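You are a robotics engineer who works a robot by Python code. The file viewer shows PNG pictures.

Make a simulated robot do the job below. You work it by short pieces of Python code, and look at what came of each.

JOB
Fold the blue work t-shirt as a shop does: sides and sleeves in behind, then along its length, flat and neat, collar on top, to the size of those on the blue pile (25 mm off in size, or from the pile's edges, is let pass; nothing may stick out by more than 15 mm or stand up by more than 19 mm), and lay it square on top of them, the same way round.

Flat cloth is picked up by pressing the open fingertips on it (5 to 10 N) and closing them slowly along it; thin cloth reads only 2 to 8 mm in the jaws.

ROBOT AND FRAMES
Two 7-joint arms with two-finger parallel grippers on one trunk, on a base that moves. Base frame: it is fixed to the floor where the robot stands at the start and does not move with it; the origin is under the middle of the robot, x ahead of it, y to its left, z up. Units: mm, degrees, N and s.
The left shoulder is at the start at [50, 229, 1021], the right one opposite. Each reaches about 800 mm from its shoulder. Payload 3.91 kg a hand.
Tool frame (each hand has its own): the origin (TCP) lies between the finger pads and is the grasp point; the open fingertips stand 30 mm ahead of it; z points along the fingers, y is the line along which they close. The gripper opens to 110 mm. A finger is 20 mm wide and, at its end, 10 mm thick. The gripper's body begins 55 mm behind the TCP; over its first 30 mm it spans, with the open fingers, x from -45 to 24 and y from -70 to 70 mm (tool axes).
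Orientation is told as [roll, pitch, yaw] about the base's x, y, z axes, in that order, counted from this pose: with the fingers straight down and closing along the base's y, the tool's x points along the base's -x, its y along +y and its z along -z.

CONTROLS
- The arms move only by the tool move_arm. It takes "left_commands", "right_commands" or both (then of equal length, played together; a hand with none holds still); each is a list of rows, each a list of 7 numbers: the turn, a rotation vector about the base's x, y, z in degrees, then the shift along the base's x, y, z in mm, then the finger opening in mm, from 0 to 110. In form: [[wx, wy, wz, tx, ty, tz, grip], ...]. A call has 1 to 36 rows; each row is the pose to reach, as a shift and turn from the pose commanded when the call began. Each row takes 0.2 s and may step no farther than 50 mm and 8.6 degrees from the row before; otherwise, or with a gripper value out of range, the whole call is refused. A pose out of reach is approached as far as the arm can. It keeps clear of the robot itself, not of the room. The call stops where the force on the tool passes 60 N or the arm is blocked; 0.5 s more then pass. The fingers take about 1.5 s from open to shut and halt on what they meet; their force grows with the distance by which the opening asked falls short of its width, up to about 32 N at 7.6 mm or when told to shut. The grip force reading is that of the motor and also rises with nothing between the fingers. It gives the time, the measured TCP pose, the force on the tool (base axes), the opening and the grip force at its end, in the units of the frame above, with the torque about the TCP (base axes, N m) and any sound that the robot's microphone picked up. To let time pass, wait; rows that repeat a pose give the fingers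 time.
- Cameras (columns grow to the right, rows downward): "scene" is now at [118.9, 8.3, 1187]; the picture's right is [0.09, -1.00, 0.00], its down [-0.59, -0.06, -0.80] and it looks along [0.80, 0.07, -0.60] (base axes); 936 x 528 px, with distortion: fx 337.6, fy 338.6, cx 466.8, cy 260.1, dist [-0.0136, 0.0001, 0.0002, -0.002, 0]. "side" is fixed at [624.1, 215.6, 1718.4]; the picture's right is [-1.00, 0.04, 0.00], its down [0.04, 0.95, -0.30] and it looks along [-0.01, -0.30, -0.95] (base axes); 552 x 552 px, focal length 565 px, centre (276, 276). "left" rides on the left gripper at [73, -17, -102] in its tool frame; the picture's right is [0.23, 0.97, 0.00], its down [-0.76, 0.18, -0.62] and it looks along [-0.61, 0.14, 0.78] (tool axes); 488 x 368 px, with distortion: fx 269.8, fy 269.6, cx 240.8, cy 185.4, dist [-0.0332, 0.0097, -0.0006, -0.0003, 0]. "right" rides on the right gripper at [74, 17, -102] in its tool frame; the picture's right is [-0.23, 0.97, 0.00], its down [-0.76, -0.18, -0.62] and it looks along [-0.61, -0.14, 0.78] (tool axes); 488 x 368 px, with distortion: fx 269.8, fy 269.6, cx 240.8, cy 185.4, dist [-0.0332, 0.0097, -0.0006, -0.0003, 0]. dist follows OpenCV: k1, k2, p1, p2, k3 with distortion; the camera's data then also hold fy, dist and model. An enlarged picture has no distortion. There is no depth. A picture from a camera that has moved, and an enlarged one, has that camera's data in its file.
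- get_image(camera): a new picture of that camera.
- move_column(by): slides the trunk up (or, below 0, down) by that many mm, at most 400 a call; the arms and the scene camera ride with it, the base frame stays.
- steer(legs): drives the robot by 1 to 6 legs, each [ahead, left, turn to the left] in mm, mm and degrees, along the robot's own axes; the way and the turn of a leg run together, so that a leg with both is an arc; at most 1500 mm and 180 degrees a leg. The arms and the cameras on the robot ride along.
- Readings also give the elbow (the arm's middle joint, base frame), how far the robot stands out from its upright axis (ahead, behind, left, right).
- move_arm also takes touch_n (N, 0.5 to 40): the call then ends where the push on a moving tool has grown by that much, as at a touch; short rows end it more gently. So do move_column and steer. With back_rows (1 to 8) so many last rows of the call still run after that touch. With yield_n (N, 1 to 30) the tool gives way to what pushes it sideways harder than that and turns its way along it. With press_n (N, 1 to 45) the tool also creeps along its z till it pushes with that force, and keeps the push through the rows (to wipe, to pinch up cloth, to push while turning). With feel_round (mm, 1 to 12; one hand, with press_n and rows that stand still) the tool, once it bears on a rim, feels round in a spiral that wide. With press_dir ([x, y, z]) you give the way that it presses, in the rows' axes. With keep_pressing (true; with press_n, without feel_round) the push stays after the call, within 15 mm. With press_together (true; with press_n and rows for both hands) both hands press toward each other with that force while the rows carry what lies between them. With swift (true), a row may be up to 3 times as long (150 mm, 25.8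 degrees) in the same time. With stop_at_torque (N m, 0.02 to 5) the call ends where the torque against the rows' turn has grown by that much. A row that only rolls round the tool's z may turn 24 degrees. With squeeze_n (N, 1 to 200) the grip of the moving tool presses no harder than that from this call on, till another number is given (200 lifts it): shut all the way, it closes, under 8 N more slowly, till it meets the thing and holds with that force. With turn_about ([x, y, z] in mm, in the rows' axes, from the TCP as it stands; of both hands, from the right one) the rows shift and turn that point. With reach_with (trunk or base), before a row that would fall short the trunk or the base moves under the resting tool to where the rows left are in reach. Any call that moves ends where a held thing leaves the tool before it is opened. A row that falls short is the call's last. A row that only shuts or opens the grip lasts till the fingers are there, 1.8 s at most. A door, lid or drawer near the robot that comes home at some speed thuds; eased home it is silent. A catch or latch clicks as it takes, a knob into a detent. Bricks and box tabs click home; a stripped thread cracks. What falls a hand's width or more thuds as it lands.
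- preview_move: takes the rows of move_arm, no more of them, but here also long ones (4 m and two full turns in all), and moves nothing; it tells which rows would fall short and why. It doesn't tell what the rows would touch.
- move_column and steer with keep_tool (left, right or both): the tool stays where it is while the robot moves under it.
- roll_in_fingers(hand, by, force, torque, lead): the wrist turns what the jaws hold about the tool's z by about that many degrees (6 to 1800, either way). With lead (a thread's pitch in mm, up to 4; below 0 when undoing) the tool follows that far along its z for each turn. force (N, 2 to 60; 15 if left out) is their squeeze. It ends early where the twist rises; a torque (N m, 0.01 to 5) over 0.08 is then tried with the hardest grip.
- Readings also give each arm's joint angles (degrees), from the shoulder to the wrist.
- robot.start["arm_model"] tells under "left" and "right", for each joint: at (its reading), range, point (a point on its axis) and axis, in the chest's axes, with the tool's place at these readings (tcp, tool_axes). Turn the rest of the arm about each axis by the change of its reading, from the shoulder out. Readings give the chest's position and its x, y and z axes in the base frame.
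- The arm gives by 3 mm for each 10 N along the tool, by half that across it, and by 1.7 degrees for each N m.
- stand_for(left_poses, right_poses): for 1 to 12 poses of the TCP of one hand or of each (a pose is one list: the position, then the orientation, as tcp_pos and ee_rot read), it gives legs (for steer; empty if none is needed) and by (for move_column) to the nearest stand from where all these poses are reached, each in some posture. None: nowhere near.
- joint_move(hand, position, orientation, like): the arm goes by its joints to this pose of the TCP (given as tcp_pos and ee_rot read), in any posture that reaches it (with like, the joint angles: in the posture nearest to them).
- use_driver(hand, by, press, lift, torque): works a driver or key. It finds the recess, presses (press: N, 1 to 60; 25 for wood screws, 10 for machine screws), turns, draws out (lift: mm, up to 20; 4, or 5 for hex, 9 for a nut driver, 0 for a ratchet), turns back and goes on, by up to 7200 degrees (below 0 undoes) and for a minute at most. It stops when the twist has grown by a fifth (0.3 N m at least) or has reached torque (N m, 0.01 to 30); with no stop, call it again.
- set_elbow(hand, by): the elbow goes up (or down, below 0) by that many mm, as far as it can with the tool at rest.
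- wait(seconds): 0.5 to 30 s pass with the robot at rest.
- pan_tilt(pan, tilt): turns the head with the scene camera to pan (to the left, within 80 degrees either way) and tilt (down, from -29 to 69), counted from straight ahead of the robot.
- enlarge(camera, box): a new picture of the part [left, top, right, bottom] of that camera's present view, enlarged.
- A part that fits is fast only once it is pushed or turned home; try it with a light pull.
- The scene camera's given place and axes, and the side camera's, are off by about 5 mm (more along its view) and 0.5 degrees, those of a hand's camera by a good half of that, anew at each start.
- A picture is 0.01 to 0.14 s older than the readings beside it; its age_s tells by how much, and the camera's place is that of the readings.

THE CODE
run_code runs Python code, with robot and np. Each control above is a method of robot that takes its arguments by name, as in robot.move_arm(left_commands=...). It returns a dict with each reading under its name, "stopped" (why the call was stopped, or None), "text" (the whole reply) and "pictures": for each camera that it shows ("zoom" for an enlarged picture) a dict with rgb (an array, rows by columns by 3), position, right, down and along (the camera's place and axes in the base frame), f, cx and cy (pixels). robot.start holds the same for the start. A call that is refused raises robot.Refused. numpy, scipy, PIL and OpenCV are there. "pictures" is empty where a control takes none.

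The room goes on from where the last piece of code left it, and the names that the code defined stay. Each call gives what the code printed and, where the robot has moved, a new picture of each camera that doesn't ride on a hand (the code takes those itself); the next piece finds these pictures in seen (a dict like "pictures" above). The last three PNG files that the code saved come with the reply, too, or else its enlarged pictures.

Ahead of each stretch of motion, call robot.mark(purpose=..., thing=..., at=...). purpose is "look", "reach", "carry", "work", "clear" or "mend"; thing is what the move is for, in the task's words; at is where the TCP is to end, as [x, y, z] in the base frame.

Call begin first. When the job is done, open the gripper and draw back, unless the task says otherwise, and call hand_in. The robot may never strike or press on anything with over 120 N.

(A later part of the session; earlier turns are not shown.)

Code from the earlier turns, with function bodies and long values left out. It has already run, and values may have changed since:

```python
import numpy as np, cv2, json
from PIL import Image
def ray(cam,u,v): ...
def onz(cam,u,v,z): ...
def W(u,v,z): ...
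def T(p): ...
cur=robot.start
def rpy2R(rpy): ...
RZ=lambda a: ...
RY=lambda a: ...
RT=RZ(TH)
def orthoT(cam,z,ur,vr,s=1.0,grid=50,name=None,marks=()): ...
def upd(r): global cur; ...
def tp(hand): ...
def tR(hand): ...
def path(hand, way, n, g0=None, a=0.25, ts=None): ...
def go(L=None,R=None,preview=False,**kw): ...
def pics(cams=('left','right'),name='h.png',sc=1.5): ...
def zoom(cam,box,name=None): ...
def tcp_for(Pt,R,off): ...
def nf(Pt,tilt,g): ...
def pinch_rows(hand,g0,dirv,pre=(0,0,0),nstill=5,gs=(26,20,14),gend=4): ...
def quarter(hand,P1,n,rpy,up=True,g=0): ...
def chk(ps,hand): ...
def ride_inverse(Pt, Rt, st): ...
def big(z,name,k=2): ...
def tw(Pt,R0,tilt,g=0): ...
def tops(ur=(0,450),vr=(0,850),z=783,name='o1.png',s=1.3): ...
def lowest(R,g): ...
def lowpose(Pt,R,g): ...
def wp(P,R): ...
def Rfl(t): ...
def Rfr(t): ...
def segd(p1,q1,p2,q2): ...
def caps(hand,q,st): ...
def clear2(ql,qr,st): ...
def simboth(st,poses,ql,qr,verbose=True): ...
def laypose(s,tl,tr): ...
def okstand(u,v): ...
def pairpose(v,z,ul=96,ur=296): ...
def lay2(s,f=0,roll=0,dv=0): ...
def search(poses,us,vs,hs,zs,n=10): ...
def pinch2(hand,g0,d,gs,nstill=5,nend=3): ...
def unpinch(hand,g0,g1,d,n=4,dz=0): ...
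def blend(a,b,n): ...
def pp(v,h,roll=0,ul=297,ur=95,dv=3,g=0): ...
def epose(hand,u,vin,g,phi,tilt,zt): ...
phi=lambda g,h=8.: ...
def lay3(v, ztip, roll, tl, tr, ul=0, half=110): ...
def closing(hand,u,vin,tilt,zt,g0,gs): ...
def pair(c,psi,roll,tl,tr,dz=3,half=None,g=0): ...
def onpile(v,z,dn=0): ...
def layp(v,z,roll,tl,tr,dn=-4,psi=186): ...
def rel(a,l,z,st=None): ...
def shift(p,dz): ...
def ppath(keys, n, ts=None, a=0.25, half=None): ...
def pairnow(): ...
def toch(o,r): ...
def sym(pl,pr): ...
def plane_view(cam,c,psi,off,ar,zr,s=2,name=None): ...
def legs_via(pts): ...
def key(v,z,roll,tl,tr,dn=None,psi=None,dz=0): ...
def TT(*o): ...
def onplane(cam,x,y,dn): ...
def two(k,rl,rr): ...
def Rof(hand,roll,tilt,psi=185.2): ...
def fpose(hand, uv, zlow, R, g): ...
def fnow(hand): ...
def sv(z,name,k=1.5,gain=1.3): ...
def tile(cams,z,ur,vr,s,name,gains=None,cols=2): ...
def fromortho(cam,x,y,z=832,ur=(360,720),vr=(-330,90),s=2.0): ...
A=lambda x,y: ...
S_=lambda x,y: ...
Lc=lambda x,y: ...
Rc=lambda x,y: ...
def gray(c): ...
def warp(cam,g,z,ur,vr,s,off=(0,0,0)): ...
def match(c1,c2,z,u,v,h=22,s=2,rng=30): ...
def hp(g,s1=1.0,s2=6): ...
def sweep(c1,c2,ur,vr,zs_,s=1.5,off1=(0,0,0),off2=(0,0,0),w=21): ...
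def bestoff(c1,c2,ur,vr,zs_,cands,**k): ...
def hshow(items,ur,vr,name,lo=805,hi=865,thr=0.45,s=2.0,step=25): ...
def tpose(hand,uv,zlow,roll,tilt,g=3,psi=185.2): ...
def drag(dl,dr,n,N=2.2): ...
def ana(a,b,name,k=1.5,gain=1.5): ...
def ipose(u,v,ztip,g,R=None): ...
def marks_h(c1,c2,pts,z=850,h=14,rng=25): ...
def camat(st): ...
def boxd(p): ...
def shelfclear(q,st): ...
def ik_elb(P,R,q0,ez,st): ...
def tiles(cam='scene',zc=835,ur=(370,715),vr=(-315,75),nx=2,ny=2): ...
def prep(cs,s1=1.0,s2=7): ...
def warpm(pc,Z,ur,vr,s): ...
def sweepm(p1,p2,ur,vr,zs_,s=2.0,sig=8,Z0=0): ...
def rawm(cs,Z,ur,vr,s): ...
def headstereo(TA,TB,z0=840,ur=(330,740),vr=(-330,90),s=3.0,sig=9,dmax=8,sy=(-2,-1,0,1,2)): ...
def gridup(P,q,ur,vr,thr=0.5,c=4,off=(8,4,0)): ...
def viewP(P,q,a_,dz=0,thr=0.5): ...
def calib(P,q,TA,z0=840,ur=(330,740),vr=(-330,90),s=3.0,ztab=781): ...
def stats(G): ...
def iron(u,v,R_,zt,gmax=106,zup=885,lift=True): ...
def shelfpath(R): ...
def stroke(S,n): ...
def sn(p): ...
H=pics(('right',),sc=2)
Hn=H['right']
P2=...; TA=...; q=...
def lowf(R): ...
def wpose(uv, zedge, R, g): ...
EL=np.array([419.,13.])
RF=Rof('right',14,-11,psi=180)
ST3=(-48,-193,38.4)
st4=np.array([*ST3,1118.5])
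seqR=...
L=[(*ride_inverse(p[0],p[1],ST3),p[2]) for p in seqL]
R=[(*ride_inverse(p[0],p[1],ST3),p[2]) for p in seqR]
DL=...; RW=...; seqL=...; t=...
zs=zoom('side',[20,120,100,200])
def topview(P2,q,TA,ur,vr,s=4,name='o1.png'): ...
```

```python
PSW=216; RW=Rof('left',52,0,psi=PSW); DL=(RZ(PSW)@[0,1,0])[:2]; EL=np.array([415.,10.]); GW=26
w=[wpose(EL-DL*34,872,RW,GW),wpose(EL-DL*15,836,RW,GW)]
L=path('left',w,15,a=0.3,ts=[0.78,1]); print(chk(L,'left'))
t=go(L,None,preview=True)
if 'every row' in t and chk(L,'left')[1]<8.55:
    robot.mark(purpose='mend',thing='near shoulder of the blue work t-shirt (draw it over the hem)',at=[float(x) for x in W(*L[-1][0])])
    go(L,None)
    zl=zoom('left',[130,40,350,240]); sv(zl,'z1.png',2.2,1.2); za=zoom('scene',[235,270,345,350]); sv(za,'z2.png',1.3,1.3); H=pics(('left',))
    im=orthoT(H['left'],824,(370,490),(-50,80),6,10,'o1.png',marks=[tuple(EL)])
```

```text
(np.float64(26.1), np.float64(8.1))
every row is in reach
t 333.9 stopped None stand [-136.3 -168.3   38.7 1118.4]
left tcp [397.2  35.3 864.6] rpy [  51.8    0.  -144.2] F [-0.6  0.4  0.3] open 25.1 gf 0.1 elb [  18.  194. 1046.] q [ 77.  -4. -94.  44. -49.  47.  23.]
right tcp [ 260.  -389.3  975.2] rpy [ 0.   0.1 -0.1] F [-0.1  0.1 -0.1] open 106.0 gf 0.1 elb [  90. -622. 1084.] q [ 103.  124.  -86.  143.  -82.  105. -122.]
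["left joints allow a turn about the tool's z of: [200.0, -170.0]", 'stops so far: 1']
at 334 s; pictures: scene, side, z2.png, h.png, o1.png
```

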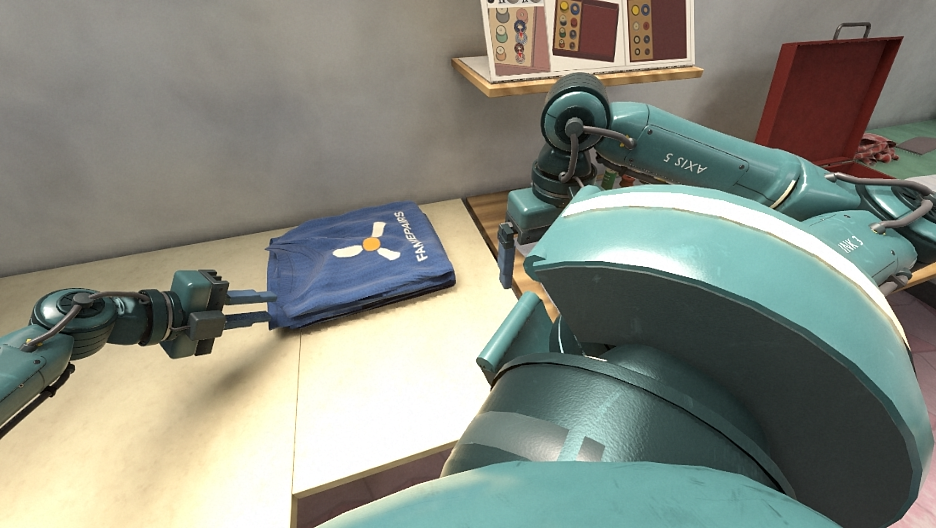

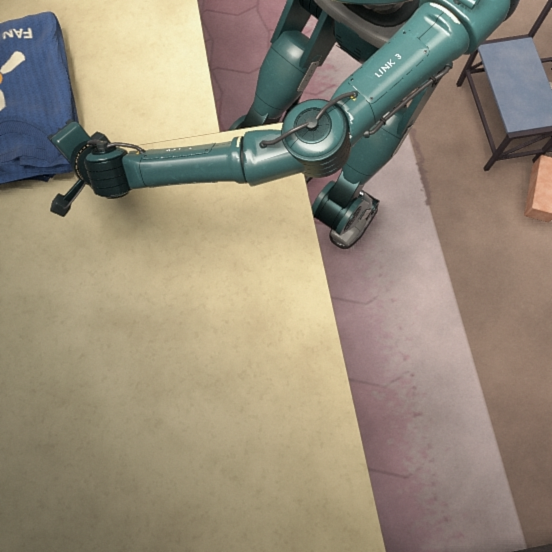

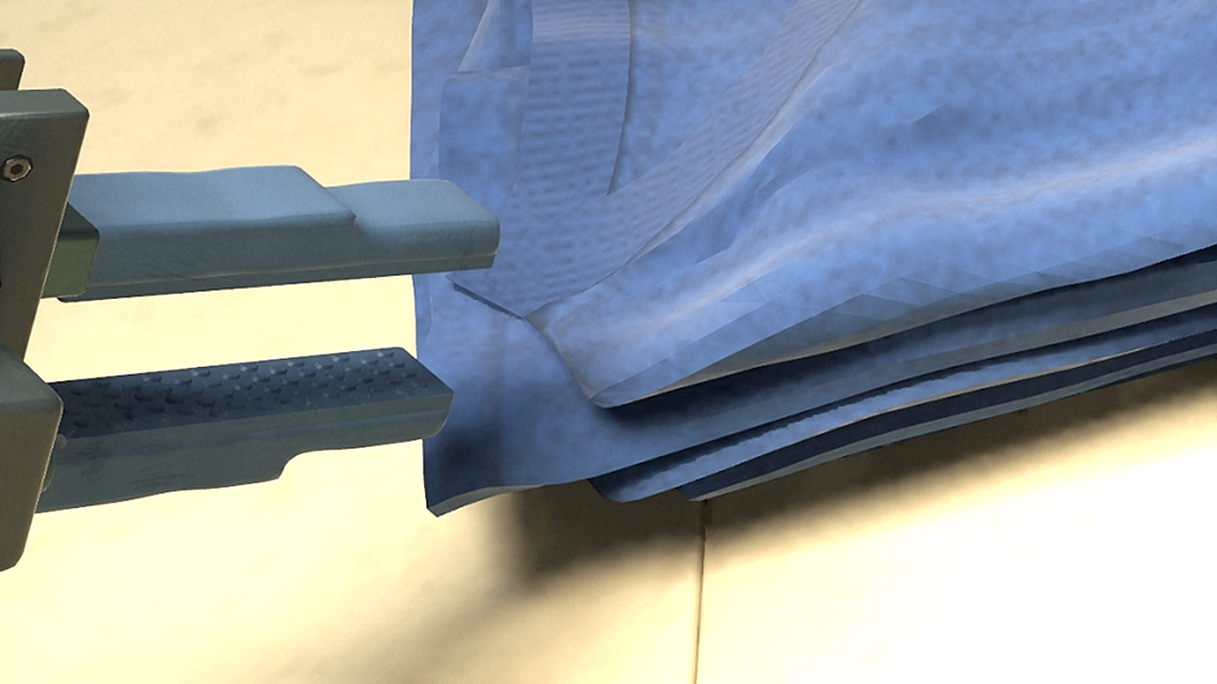

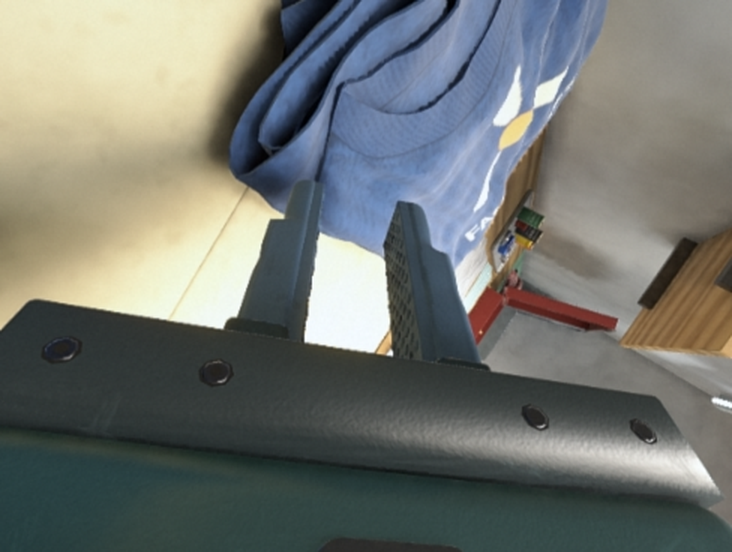

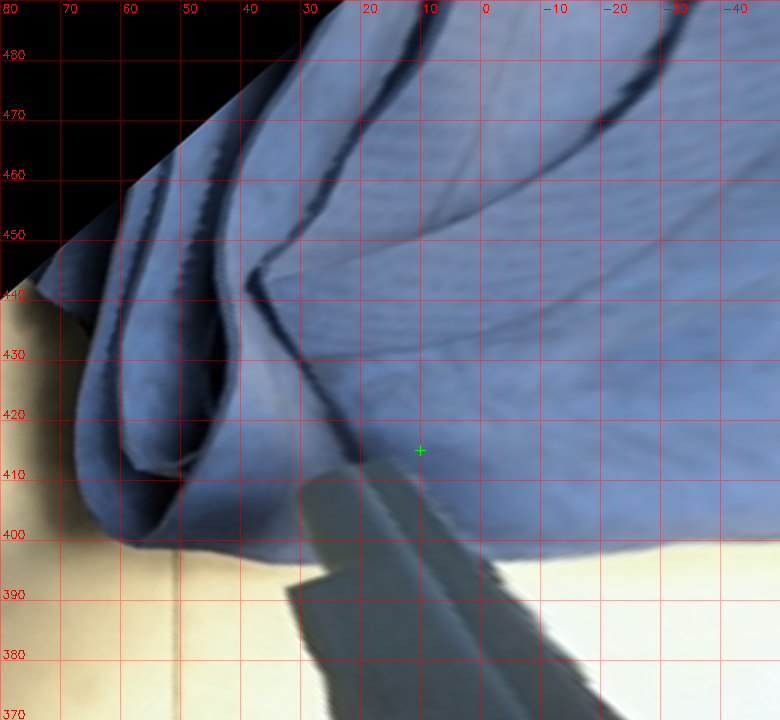

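```python
cl_=T(H['left']['position']); print('cam',cl_.round())
o_,r_=ray(H['left'],205/1.5,265/1.5); o_=T(o_); r_=RT.T@r_; print('seam at v=-4',(o_+r_*(-4-o_[1])/r_[1]).round())
k=1.3
for n,s_,l in (('neck corner',(453,284),(341,82)),('seam',(526,318),(330,138)),('hem corner',(438,515),(240,181))):
    print(n,TT((za,s_[0]/k,s_[1]/k),(H['left'],l[0]/1.5,l[1]/1.5)))
Pl,Rl=tp('left'),tR('left'); g=cur['left_opening']
for n,s_,off in (('pad corner cam side',(402,348),(10,-g/2,30)),('pad corner near side',(451,393),(-10,-g/2,30))):
    p=Pl+Rl@np.array(off); o_,r_=ray(za,s_[0]/k,s_[1]/k); o_=T(o_); r_=RT.T@r_; t_=(p-o_)@r_/(r_@r_); print(n,p.round(1),'scene ray passes at',(o_+r_*t_-p).round(1))
sv(zl,'z1.png',2.2,1.2)
```

```text
cam [404. 153. 915.]
seam at v=-4 [351.  -4. 778.]
neck corner (array([445.,  34., 819.]), [1.1, 1.1])
seam (array([430.,  19., 818.]), [0.2, 0.2])
hem corner (array([396.,  36., 805.]), [1.4, 1.4])
pad corner cam side [414.5  28.4 836.2] scene ray passes at [-2.7  5.2 -0.2]
pad corner near side [398.3  16.7 836.2] scene ray passes at [-2.2  6.2  0.6]
at 334 s; pictures: z1.png
```

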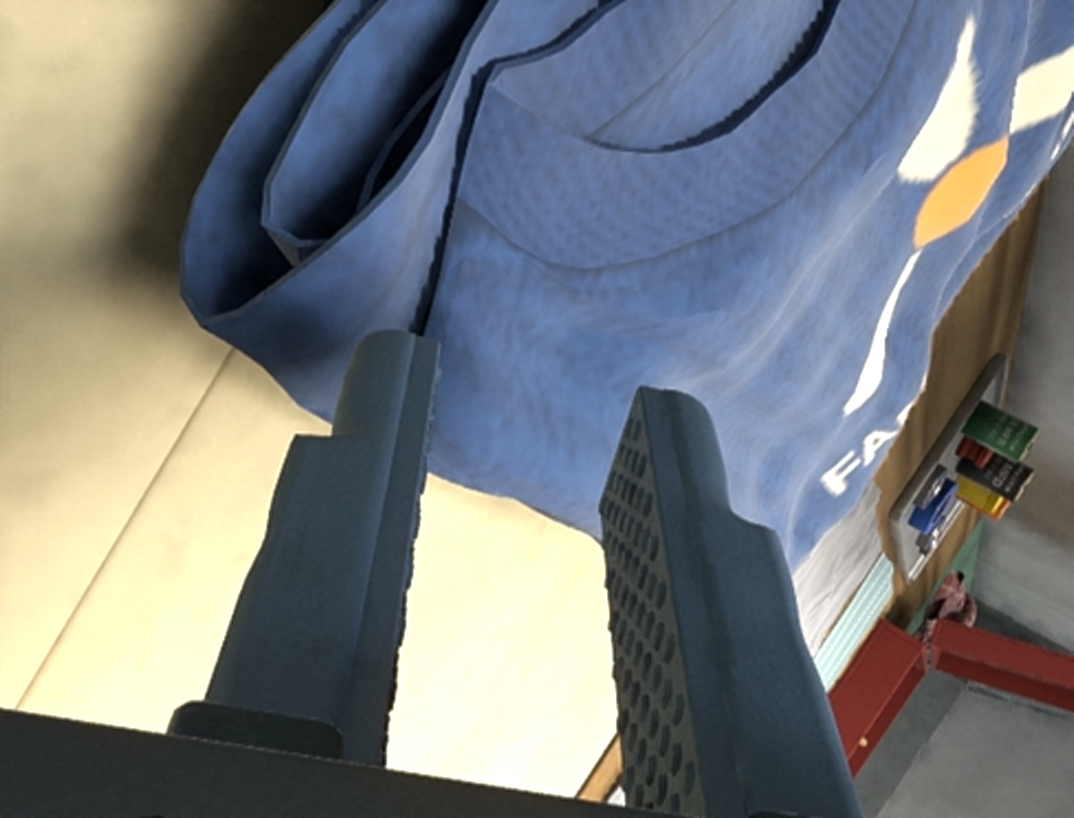

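```python
EL=np.array([416.,8.])
L=path('left',[wpose(EL-DL*12,820,RW,GW),wpose(EL-DL*7,809,RW,GW)],7,g0=GW,a=0.3)
robot.mark(purpose='mend',thing='near shoulder of the blue work t-shirt (draw it over the hem)',at=[float(x) for x in W(*L[-1][0])])
go(L,None)
def look2(box=(235,270,345,350)):
    global zl,za
    zl=zoom('left',[140,60,320,220]); za=zoom('scene',box)
    a=cv2.resize(zl['rgb'],(890,678),interpolation=cv2.INTER_CUBIC); b=cv2.resize(za['rgb'],(1207,678),interpolation=cv2.INTER_CUBIC)[:,150:1050]
    Image.fromarray(np.clip(np.hstack([a,b])*1.3,0,255).astype(np.uint8)).save('z1.png')
look2()
```

```text
t 335.8 stopped None stand [-136.3 -168.3   38.7 1118.4]
left tcp [402.3  25.8 838. ] rpy [  52.2    0.2 -143.7] F [-0.6  0.1  0.5] open 25.1 gf 0.0 elb [  23.  175. 1029.] q [ 73.  -8. -94.  39. -49.  46.  19.]
right tcp [ 260.  -389.3  975.2] rpy [ 0.   0.1 -0.1] F [-0.1  0.1 -0.1] open 106.0 gf 0.0 elb [  90. -622. 1084.] q [ 103.  124.  -86.  143.  -82.  105. -122.]
["left joints allow a turn about the tool's z of: [190.0, -170.0]", 'stops so far: 1']
at 336 s; pictures: scene, side, z1.png
```

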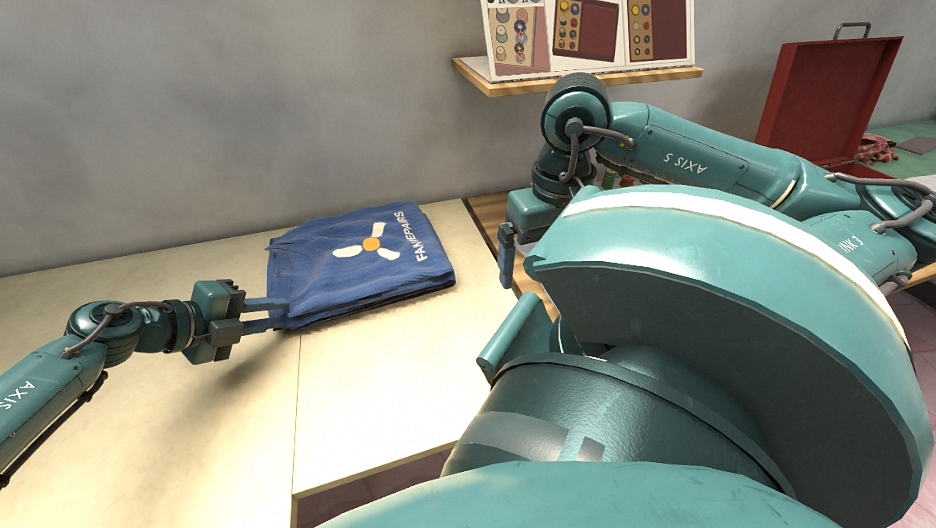

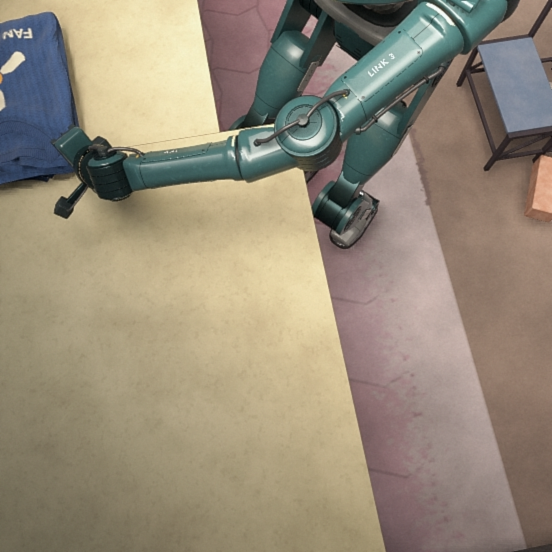

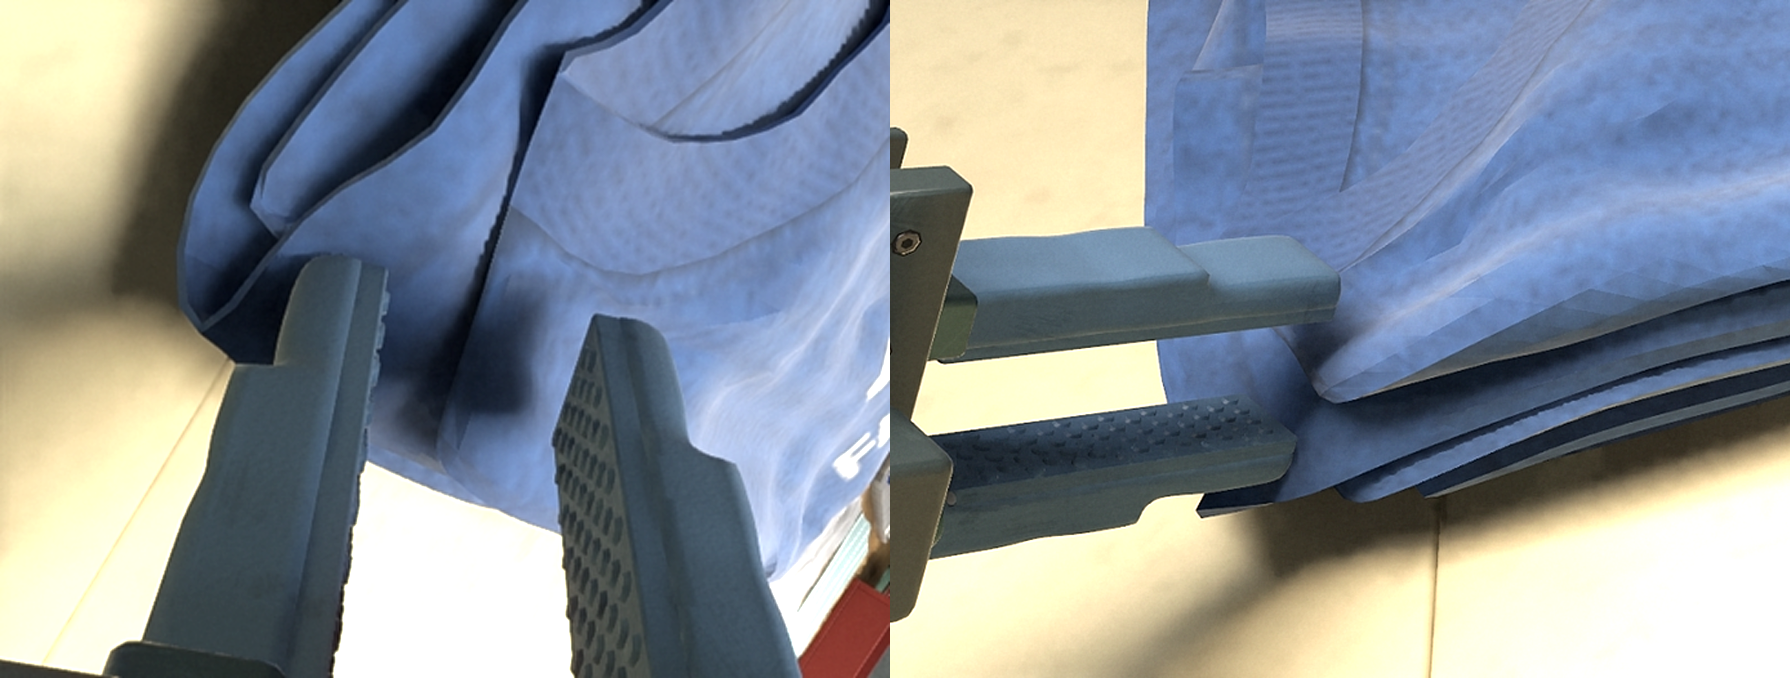

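```python
D2=np.array([0.42,-0.907])
P0=EL-DL*7
L=path('left',[wpose(P0+D2*10,809,RW,33),wpose(P0+D2*18,811,RW,36),wpose(P0+D2*27,816,RW,36)],9,g0=GW,a=0.25)
robot.mark(purpose='mend',thing='near shoulder of the blue work t-shirt (draw it over the hem)',at=[float(x) for x in W(*L[-1][0])])
go(L,None); look2()
```

```text
t 337.8 stopped None stand [-136.3 -168.3   38.7 1118.4]
left tcp [416.4   0.3 848.6] rpy [  51.9   -0.2 -143.9] F [-1.   0.6  0.5] open 35.0 gf 0.1 elb [  38.  147. 1036.] q [ 74. -13. -94.  33. -49.  47.  20.]
right tcp [ 260.  -389.3  975.2] rpy [ 0.   0.1 -0.1] F [-0.2  0.1 -0.2] open 106.0 gf 0.0 elb [  90. -622. 1084.] q [ 103.  124.  -86.  143.  -82.  105. -122.]
["left joints allow a turn about the tool's z of: [190.0, -160.0]", 'stops so far: 1']
at 338 s; pictures: scene, side, z1.png
```

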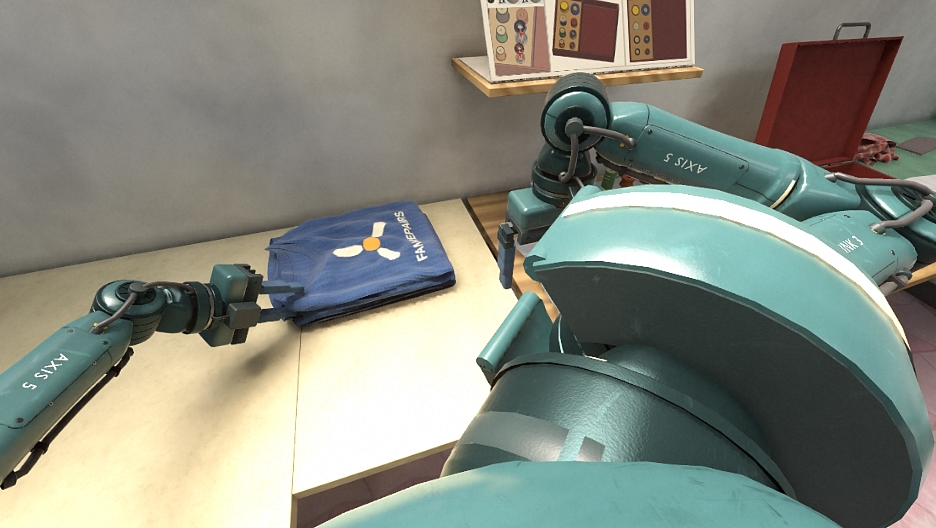

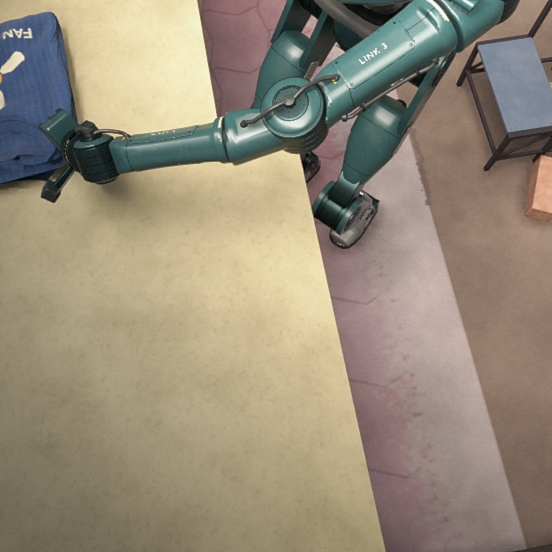

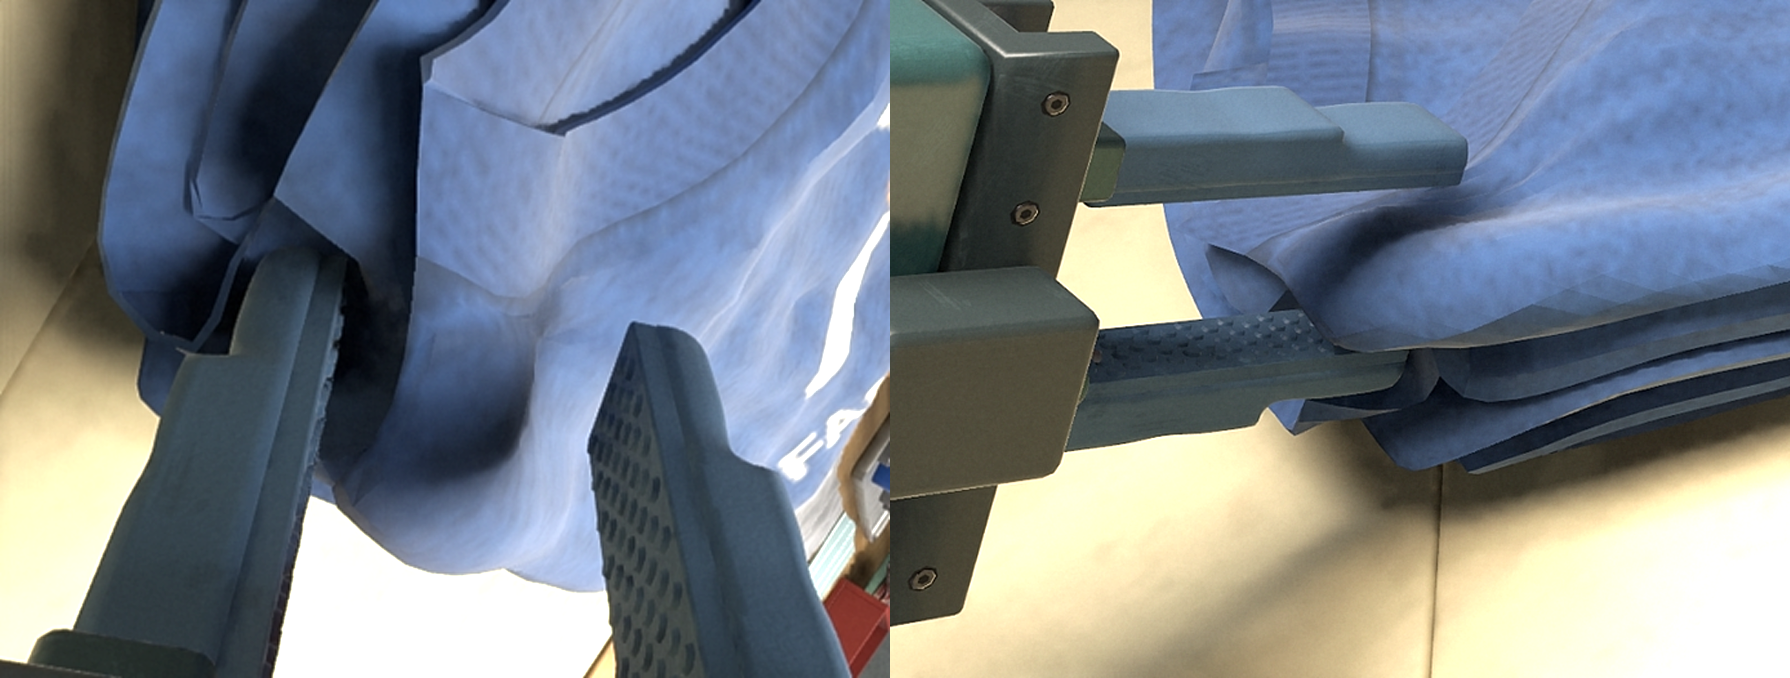

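```python
P1=P0+D2*27
L=[wpose(P1+D2*d,z,RW,g) for d,z,g in ((0.3,818,36),(0.8,821,33),(1.5,825,28),(2.2,828,22),(3,830,16),(3.5,831,10),(4,832,5))]
L+=[(L[-1][0],RW,0)]*2
robot.mark(purpose='mend',thing='near shoulder of the blue work t-shirt (draw it over the hem)',at=[float(x) for x in W(*L[-1][0])])
go(L,None); look2()
```

```text
t 340.0 stopped None stand [-136.3 -168.3   38.7 1118.4]
left tcp [412.    3.  852.5] rpy [  52.1   -0.  -143.9] F [-0.4  0.1  0.6] open 4.6 gf 32.3 elb [  33.  159. 1038.] q [ 75. -11. -94.  37. -49.  46.  22.]
right tcp [ 260.  -389.3  975.2] rpy [ 0.   0.1 -0.1] F [-0.2  0.2 -0.1] open 106.0 gf 0.0 elb [  90. -622. 1084.] q [ 103.  124.  -86.  143.  -82.  105. -122.]
["left joints allow a turn about the tool's z of: [190.0, -160.0]", 'stops so far: 1']
at 340 s; pictures: scene, side, z1.png
```

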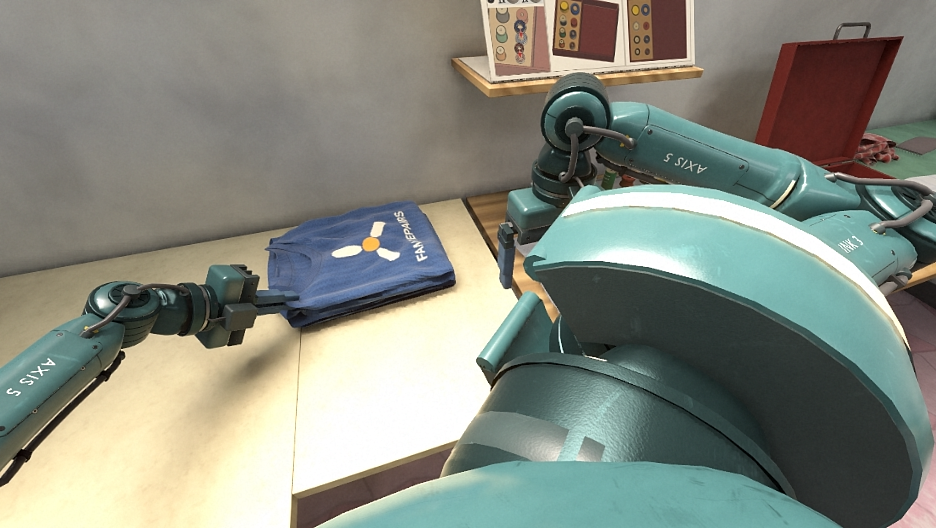

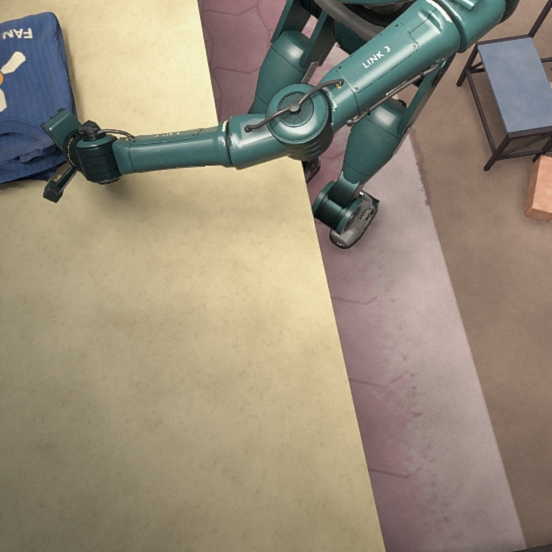

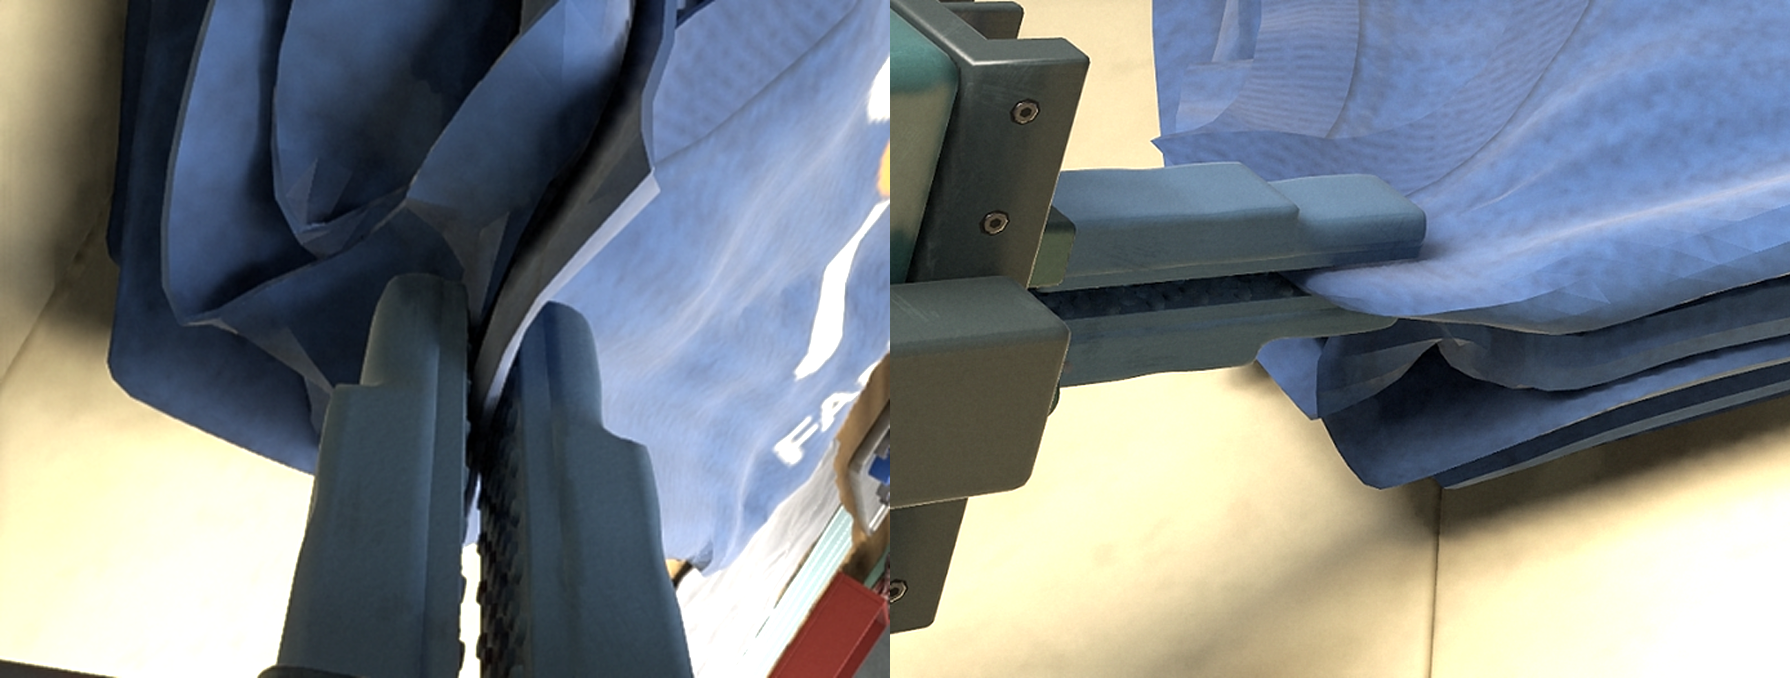

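```python
zb0=zoom('scene',[250,185,470,345])
Pl=tp('left'); L=path('left',[(Pl+[-2,18,4],RW,0)],7,g0=0,a=0.3)
robot.mark(purpose='mend',thing='near shoulder of the blue work t-shirt (draw it over the hem)',at=[float(x) for x in W(*L[-1][0])])
go(L,None); look2(); zb=zoom('scene',[250,185,470,345]); ana(zb0,zb,'z2.png',1.6)
```

```text
t 341.7 stopped None stand [-136.3 -168.3   38.7 1118.4]
left tcp [409.2  20.7 855.8] rpy [  52.1    0.  -144. ] F [-0.  -0.7  0.2] open 4.6 gf 32.4 elb [  29.  169. 1039.] q [ 75.  -9. -93.  37. -49.  47.  20.]
right tcp [ 260.  -389.3  975.2] rpy [ 0.   0.1 -0.1] F [-0.4  0.2  0. ] open 106.0 gf 0.1 elb [  90. -622. 1084.] q [ 103.  124.  -86.  143.  -82.  105. -122.]
["left joints allow a turn about the tool's z of: [190.0, -160.0]", 'stops so far: 1']
at 342 s; pictures: scene, side, z1.png, z2.png
```

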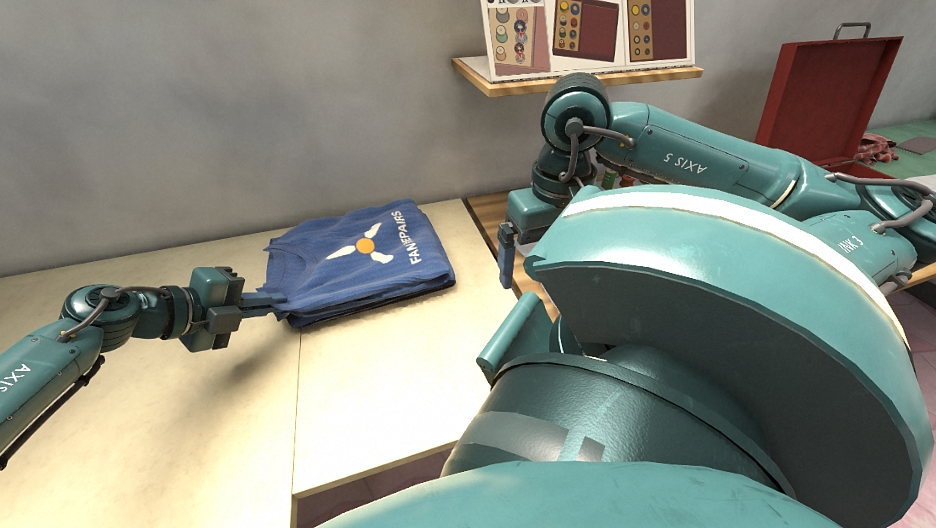

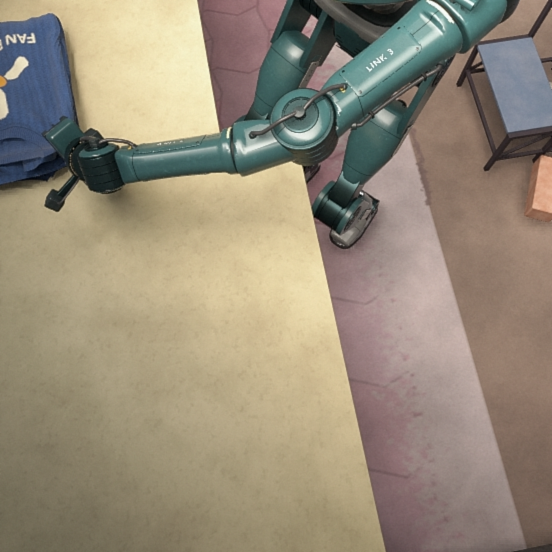

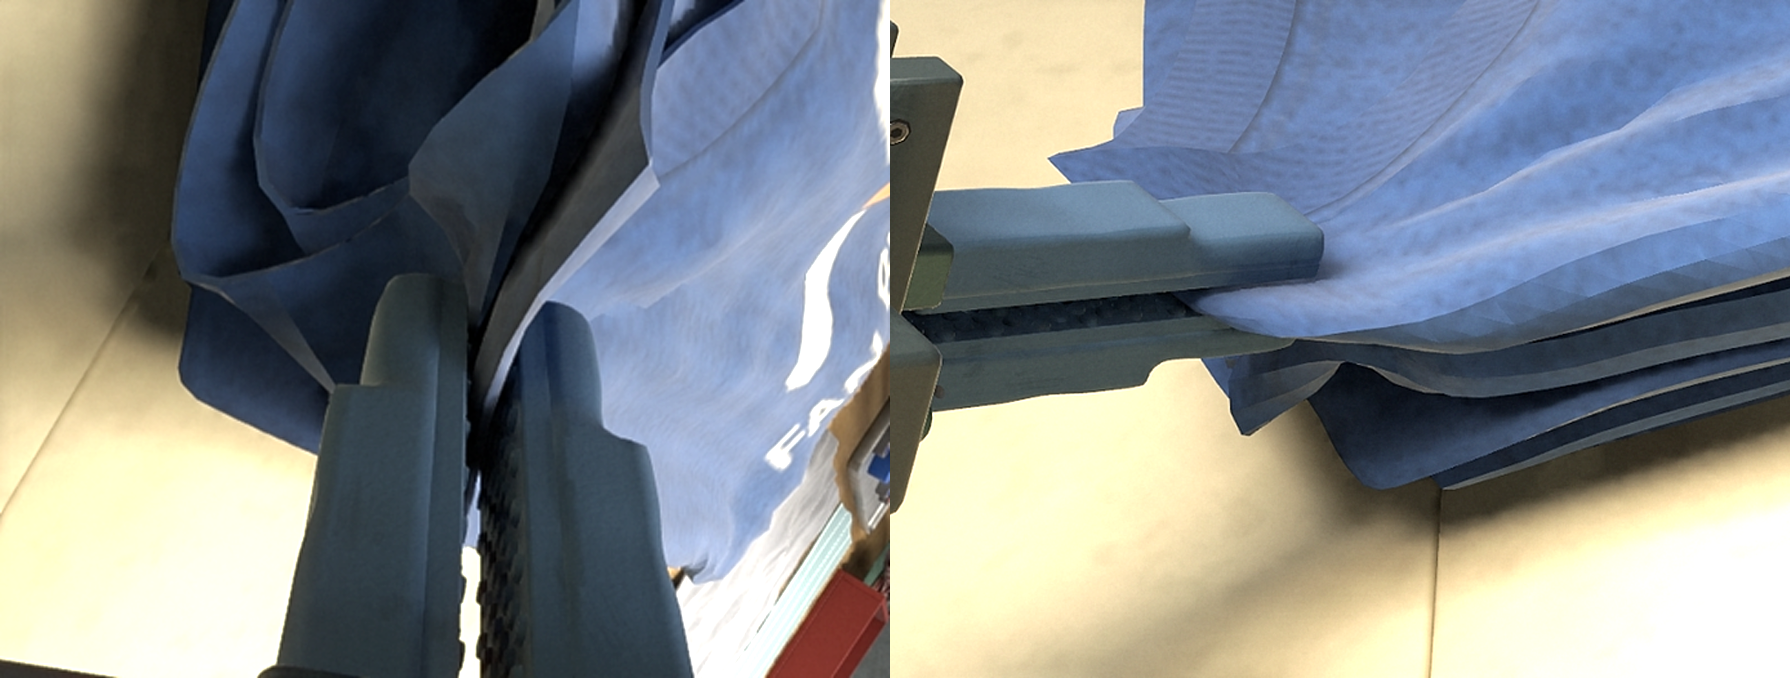

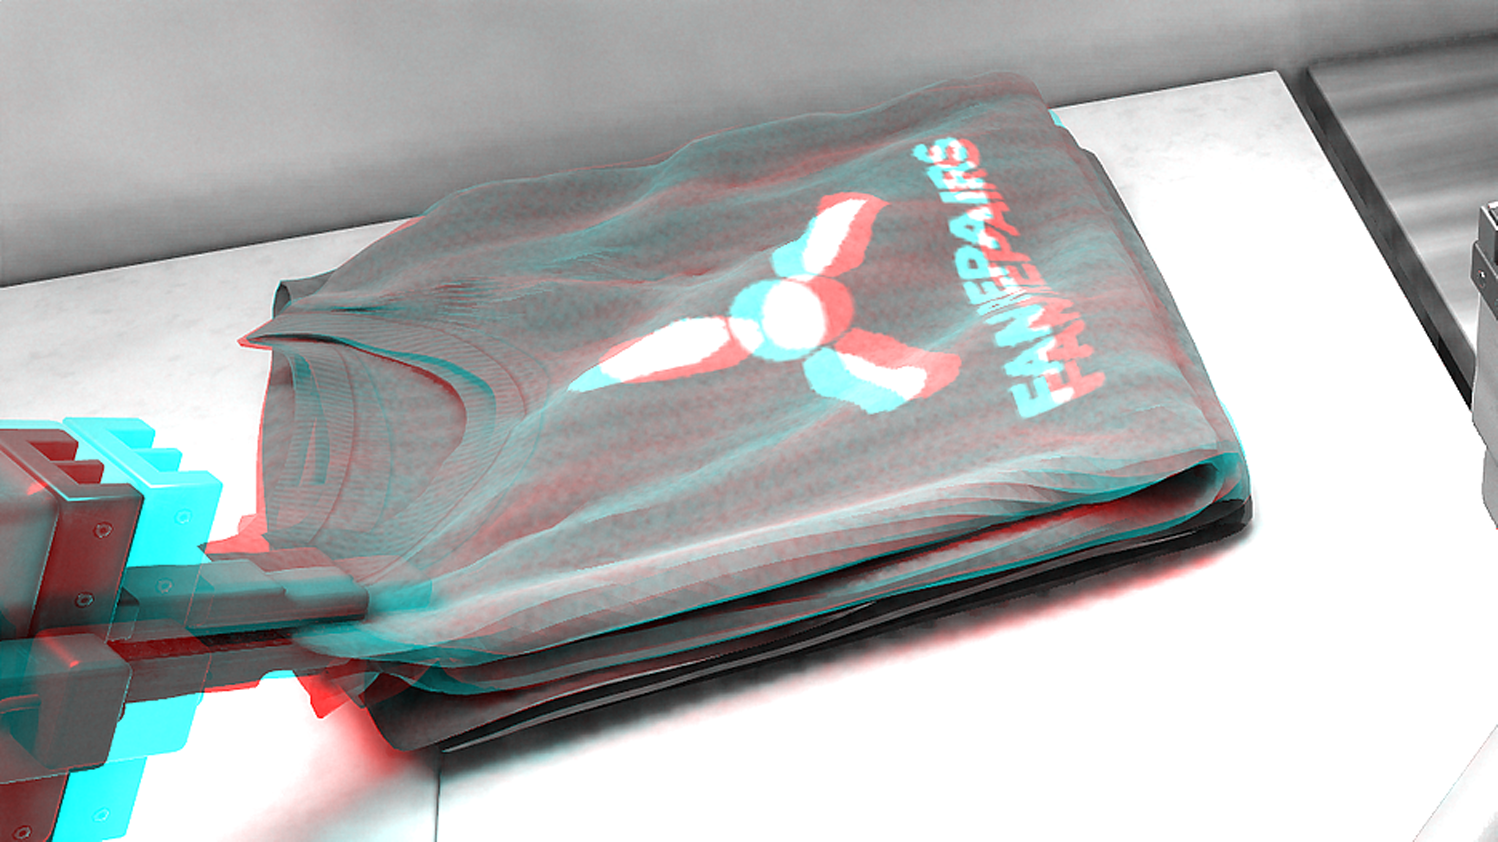

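```python
Pl=tp('left'); Rl=tR('left'); pe=Pl+Rl@np.array([0,lowf(Rl)*2.3,30.]); print(pe.round(1))
Q=pe[:2]+[-0.5,5]
L=[(Pl+np.array([-0.5,5,-6])*x,RW,0) for x in (0.3,0.7,1)]
L+=[wpose(Q,z,RW,g) for z,g in ((828,11),(827,18),(826,24),(826,24))]
DO=np.array([-0.25,0.968])
L+=[wpose(Q+DO*d,z,RW,24) for d,z in ((3,826),(8,826),(15,826),(23,827),(32,829),(42,834),(52,843),(60,853),(64,858))]
print(chk(L,'left'))
robot.mark(purpose='clear',thing='near shoulder of the blue work t-shirt',at=[float(x) for x in W(*L[-1][0])])
go(L,None); look2(); zb=zoom('scene',[250,185,470,345]); sv(zb,'z2.png',1.6,1.3); H=pics(('left',),sc=2)
```

```text
[422.3   2.7 835.6]
(np.float64(13.5), np.float64(0.1))
t 346.0 stopped None stand [-136.3 -168.3   38.7 1118.4]
left tcp [396.8  83.1 886.4] rpy [  51.9   -0.2 -144.2] F [-0.5 -0.2  0.6] open 23.9 gf 0.2 elb [  14.  205. 1055.] q [ 78.  -2. -91.  40. -48.  54.  19.]
right tcp [ 260.  -389.3  975.2] rpy [ 0.   0.1 -0.1] F [-0.3  0.1 -0.1] open 106.0 gf 0.0 elb [  90. -622. 1084.] q [ 103.  124.  -86.  143.  -82.  105. -122.]
["left joints allow a turn about the tool's z of: [190.0, -170.0]", 'stops so far: 1']
at 346 s; pictures: scene, side, z1.png, z2.png, h.png
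```

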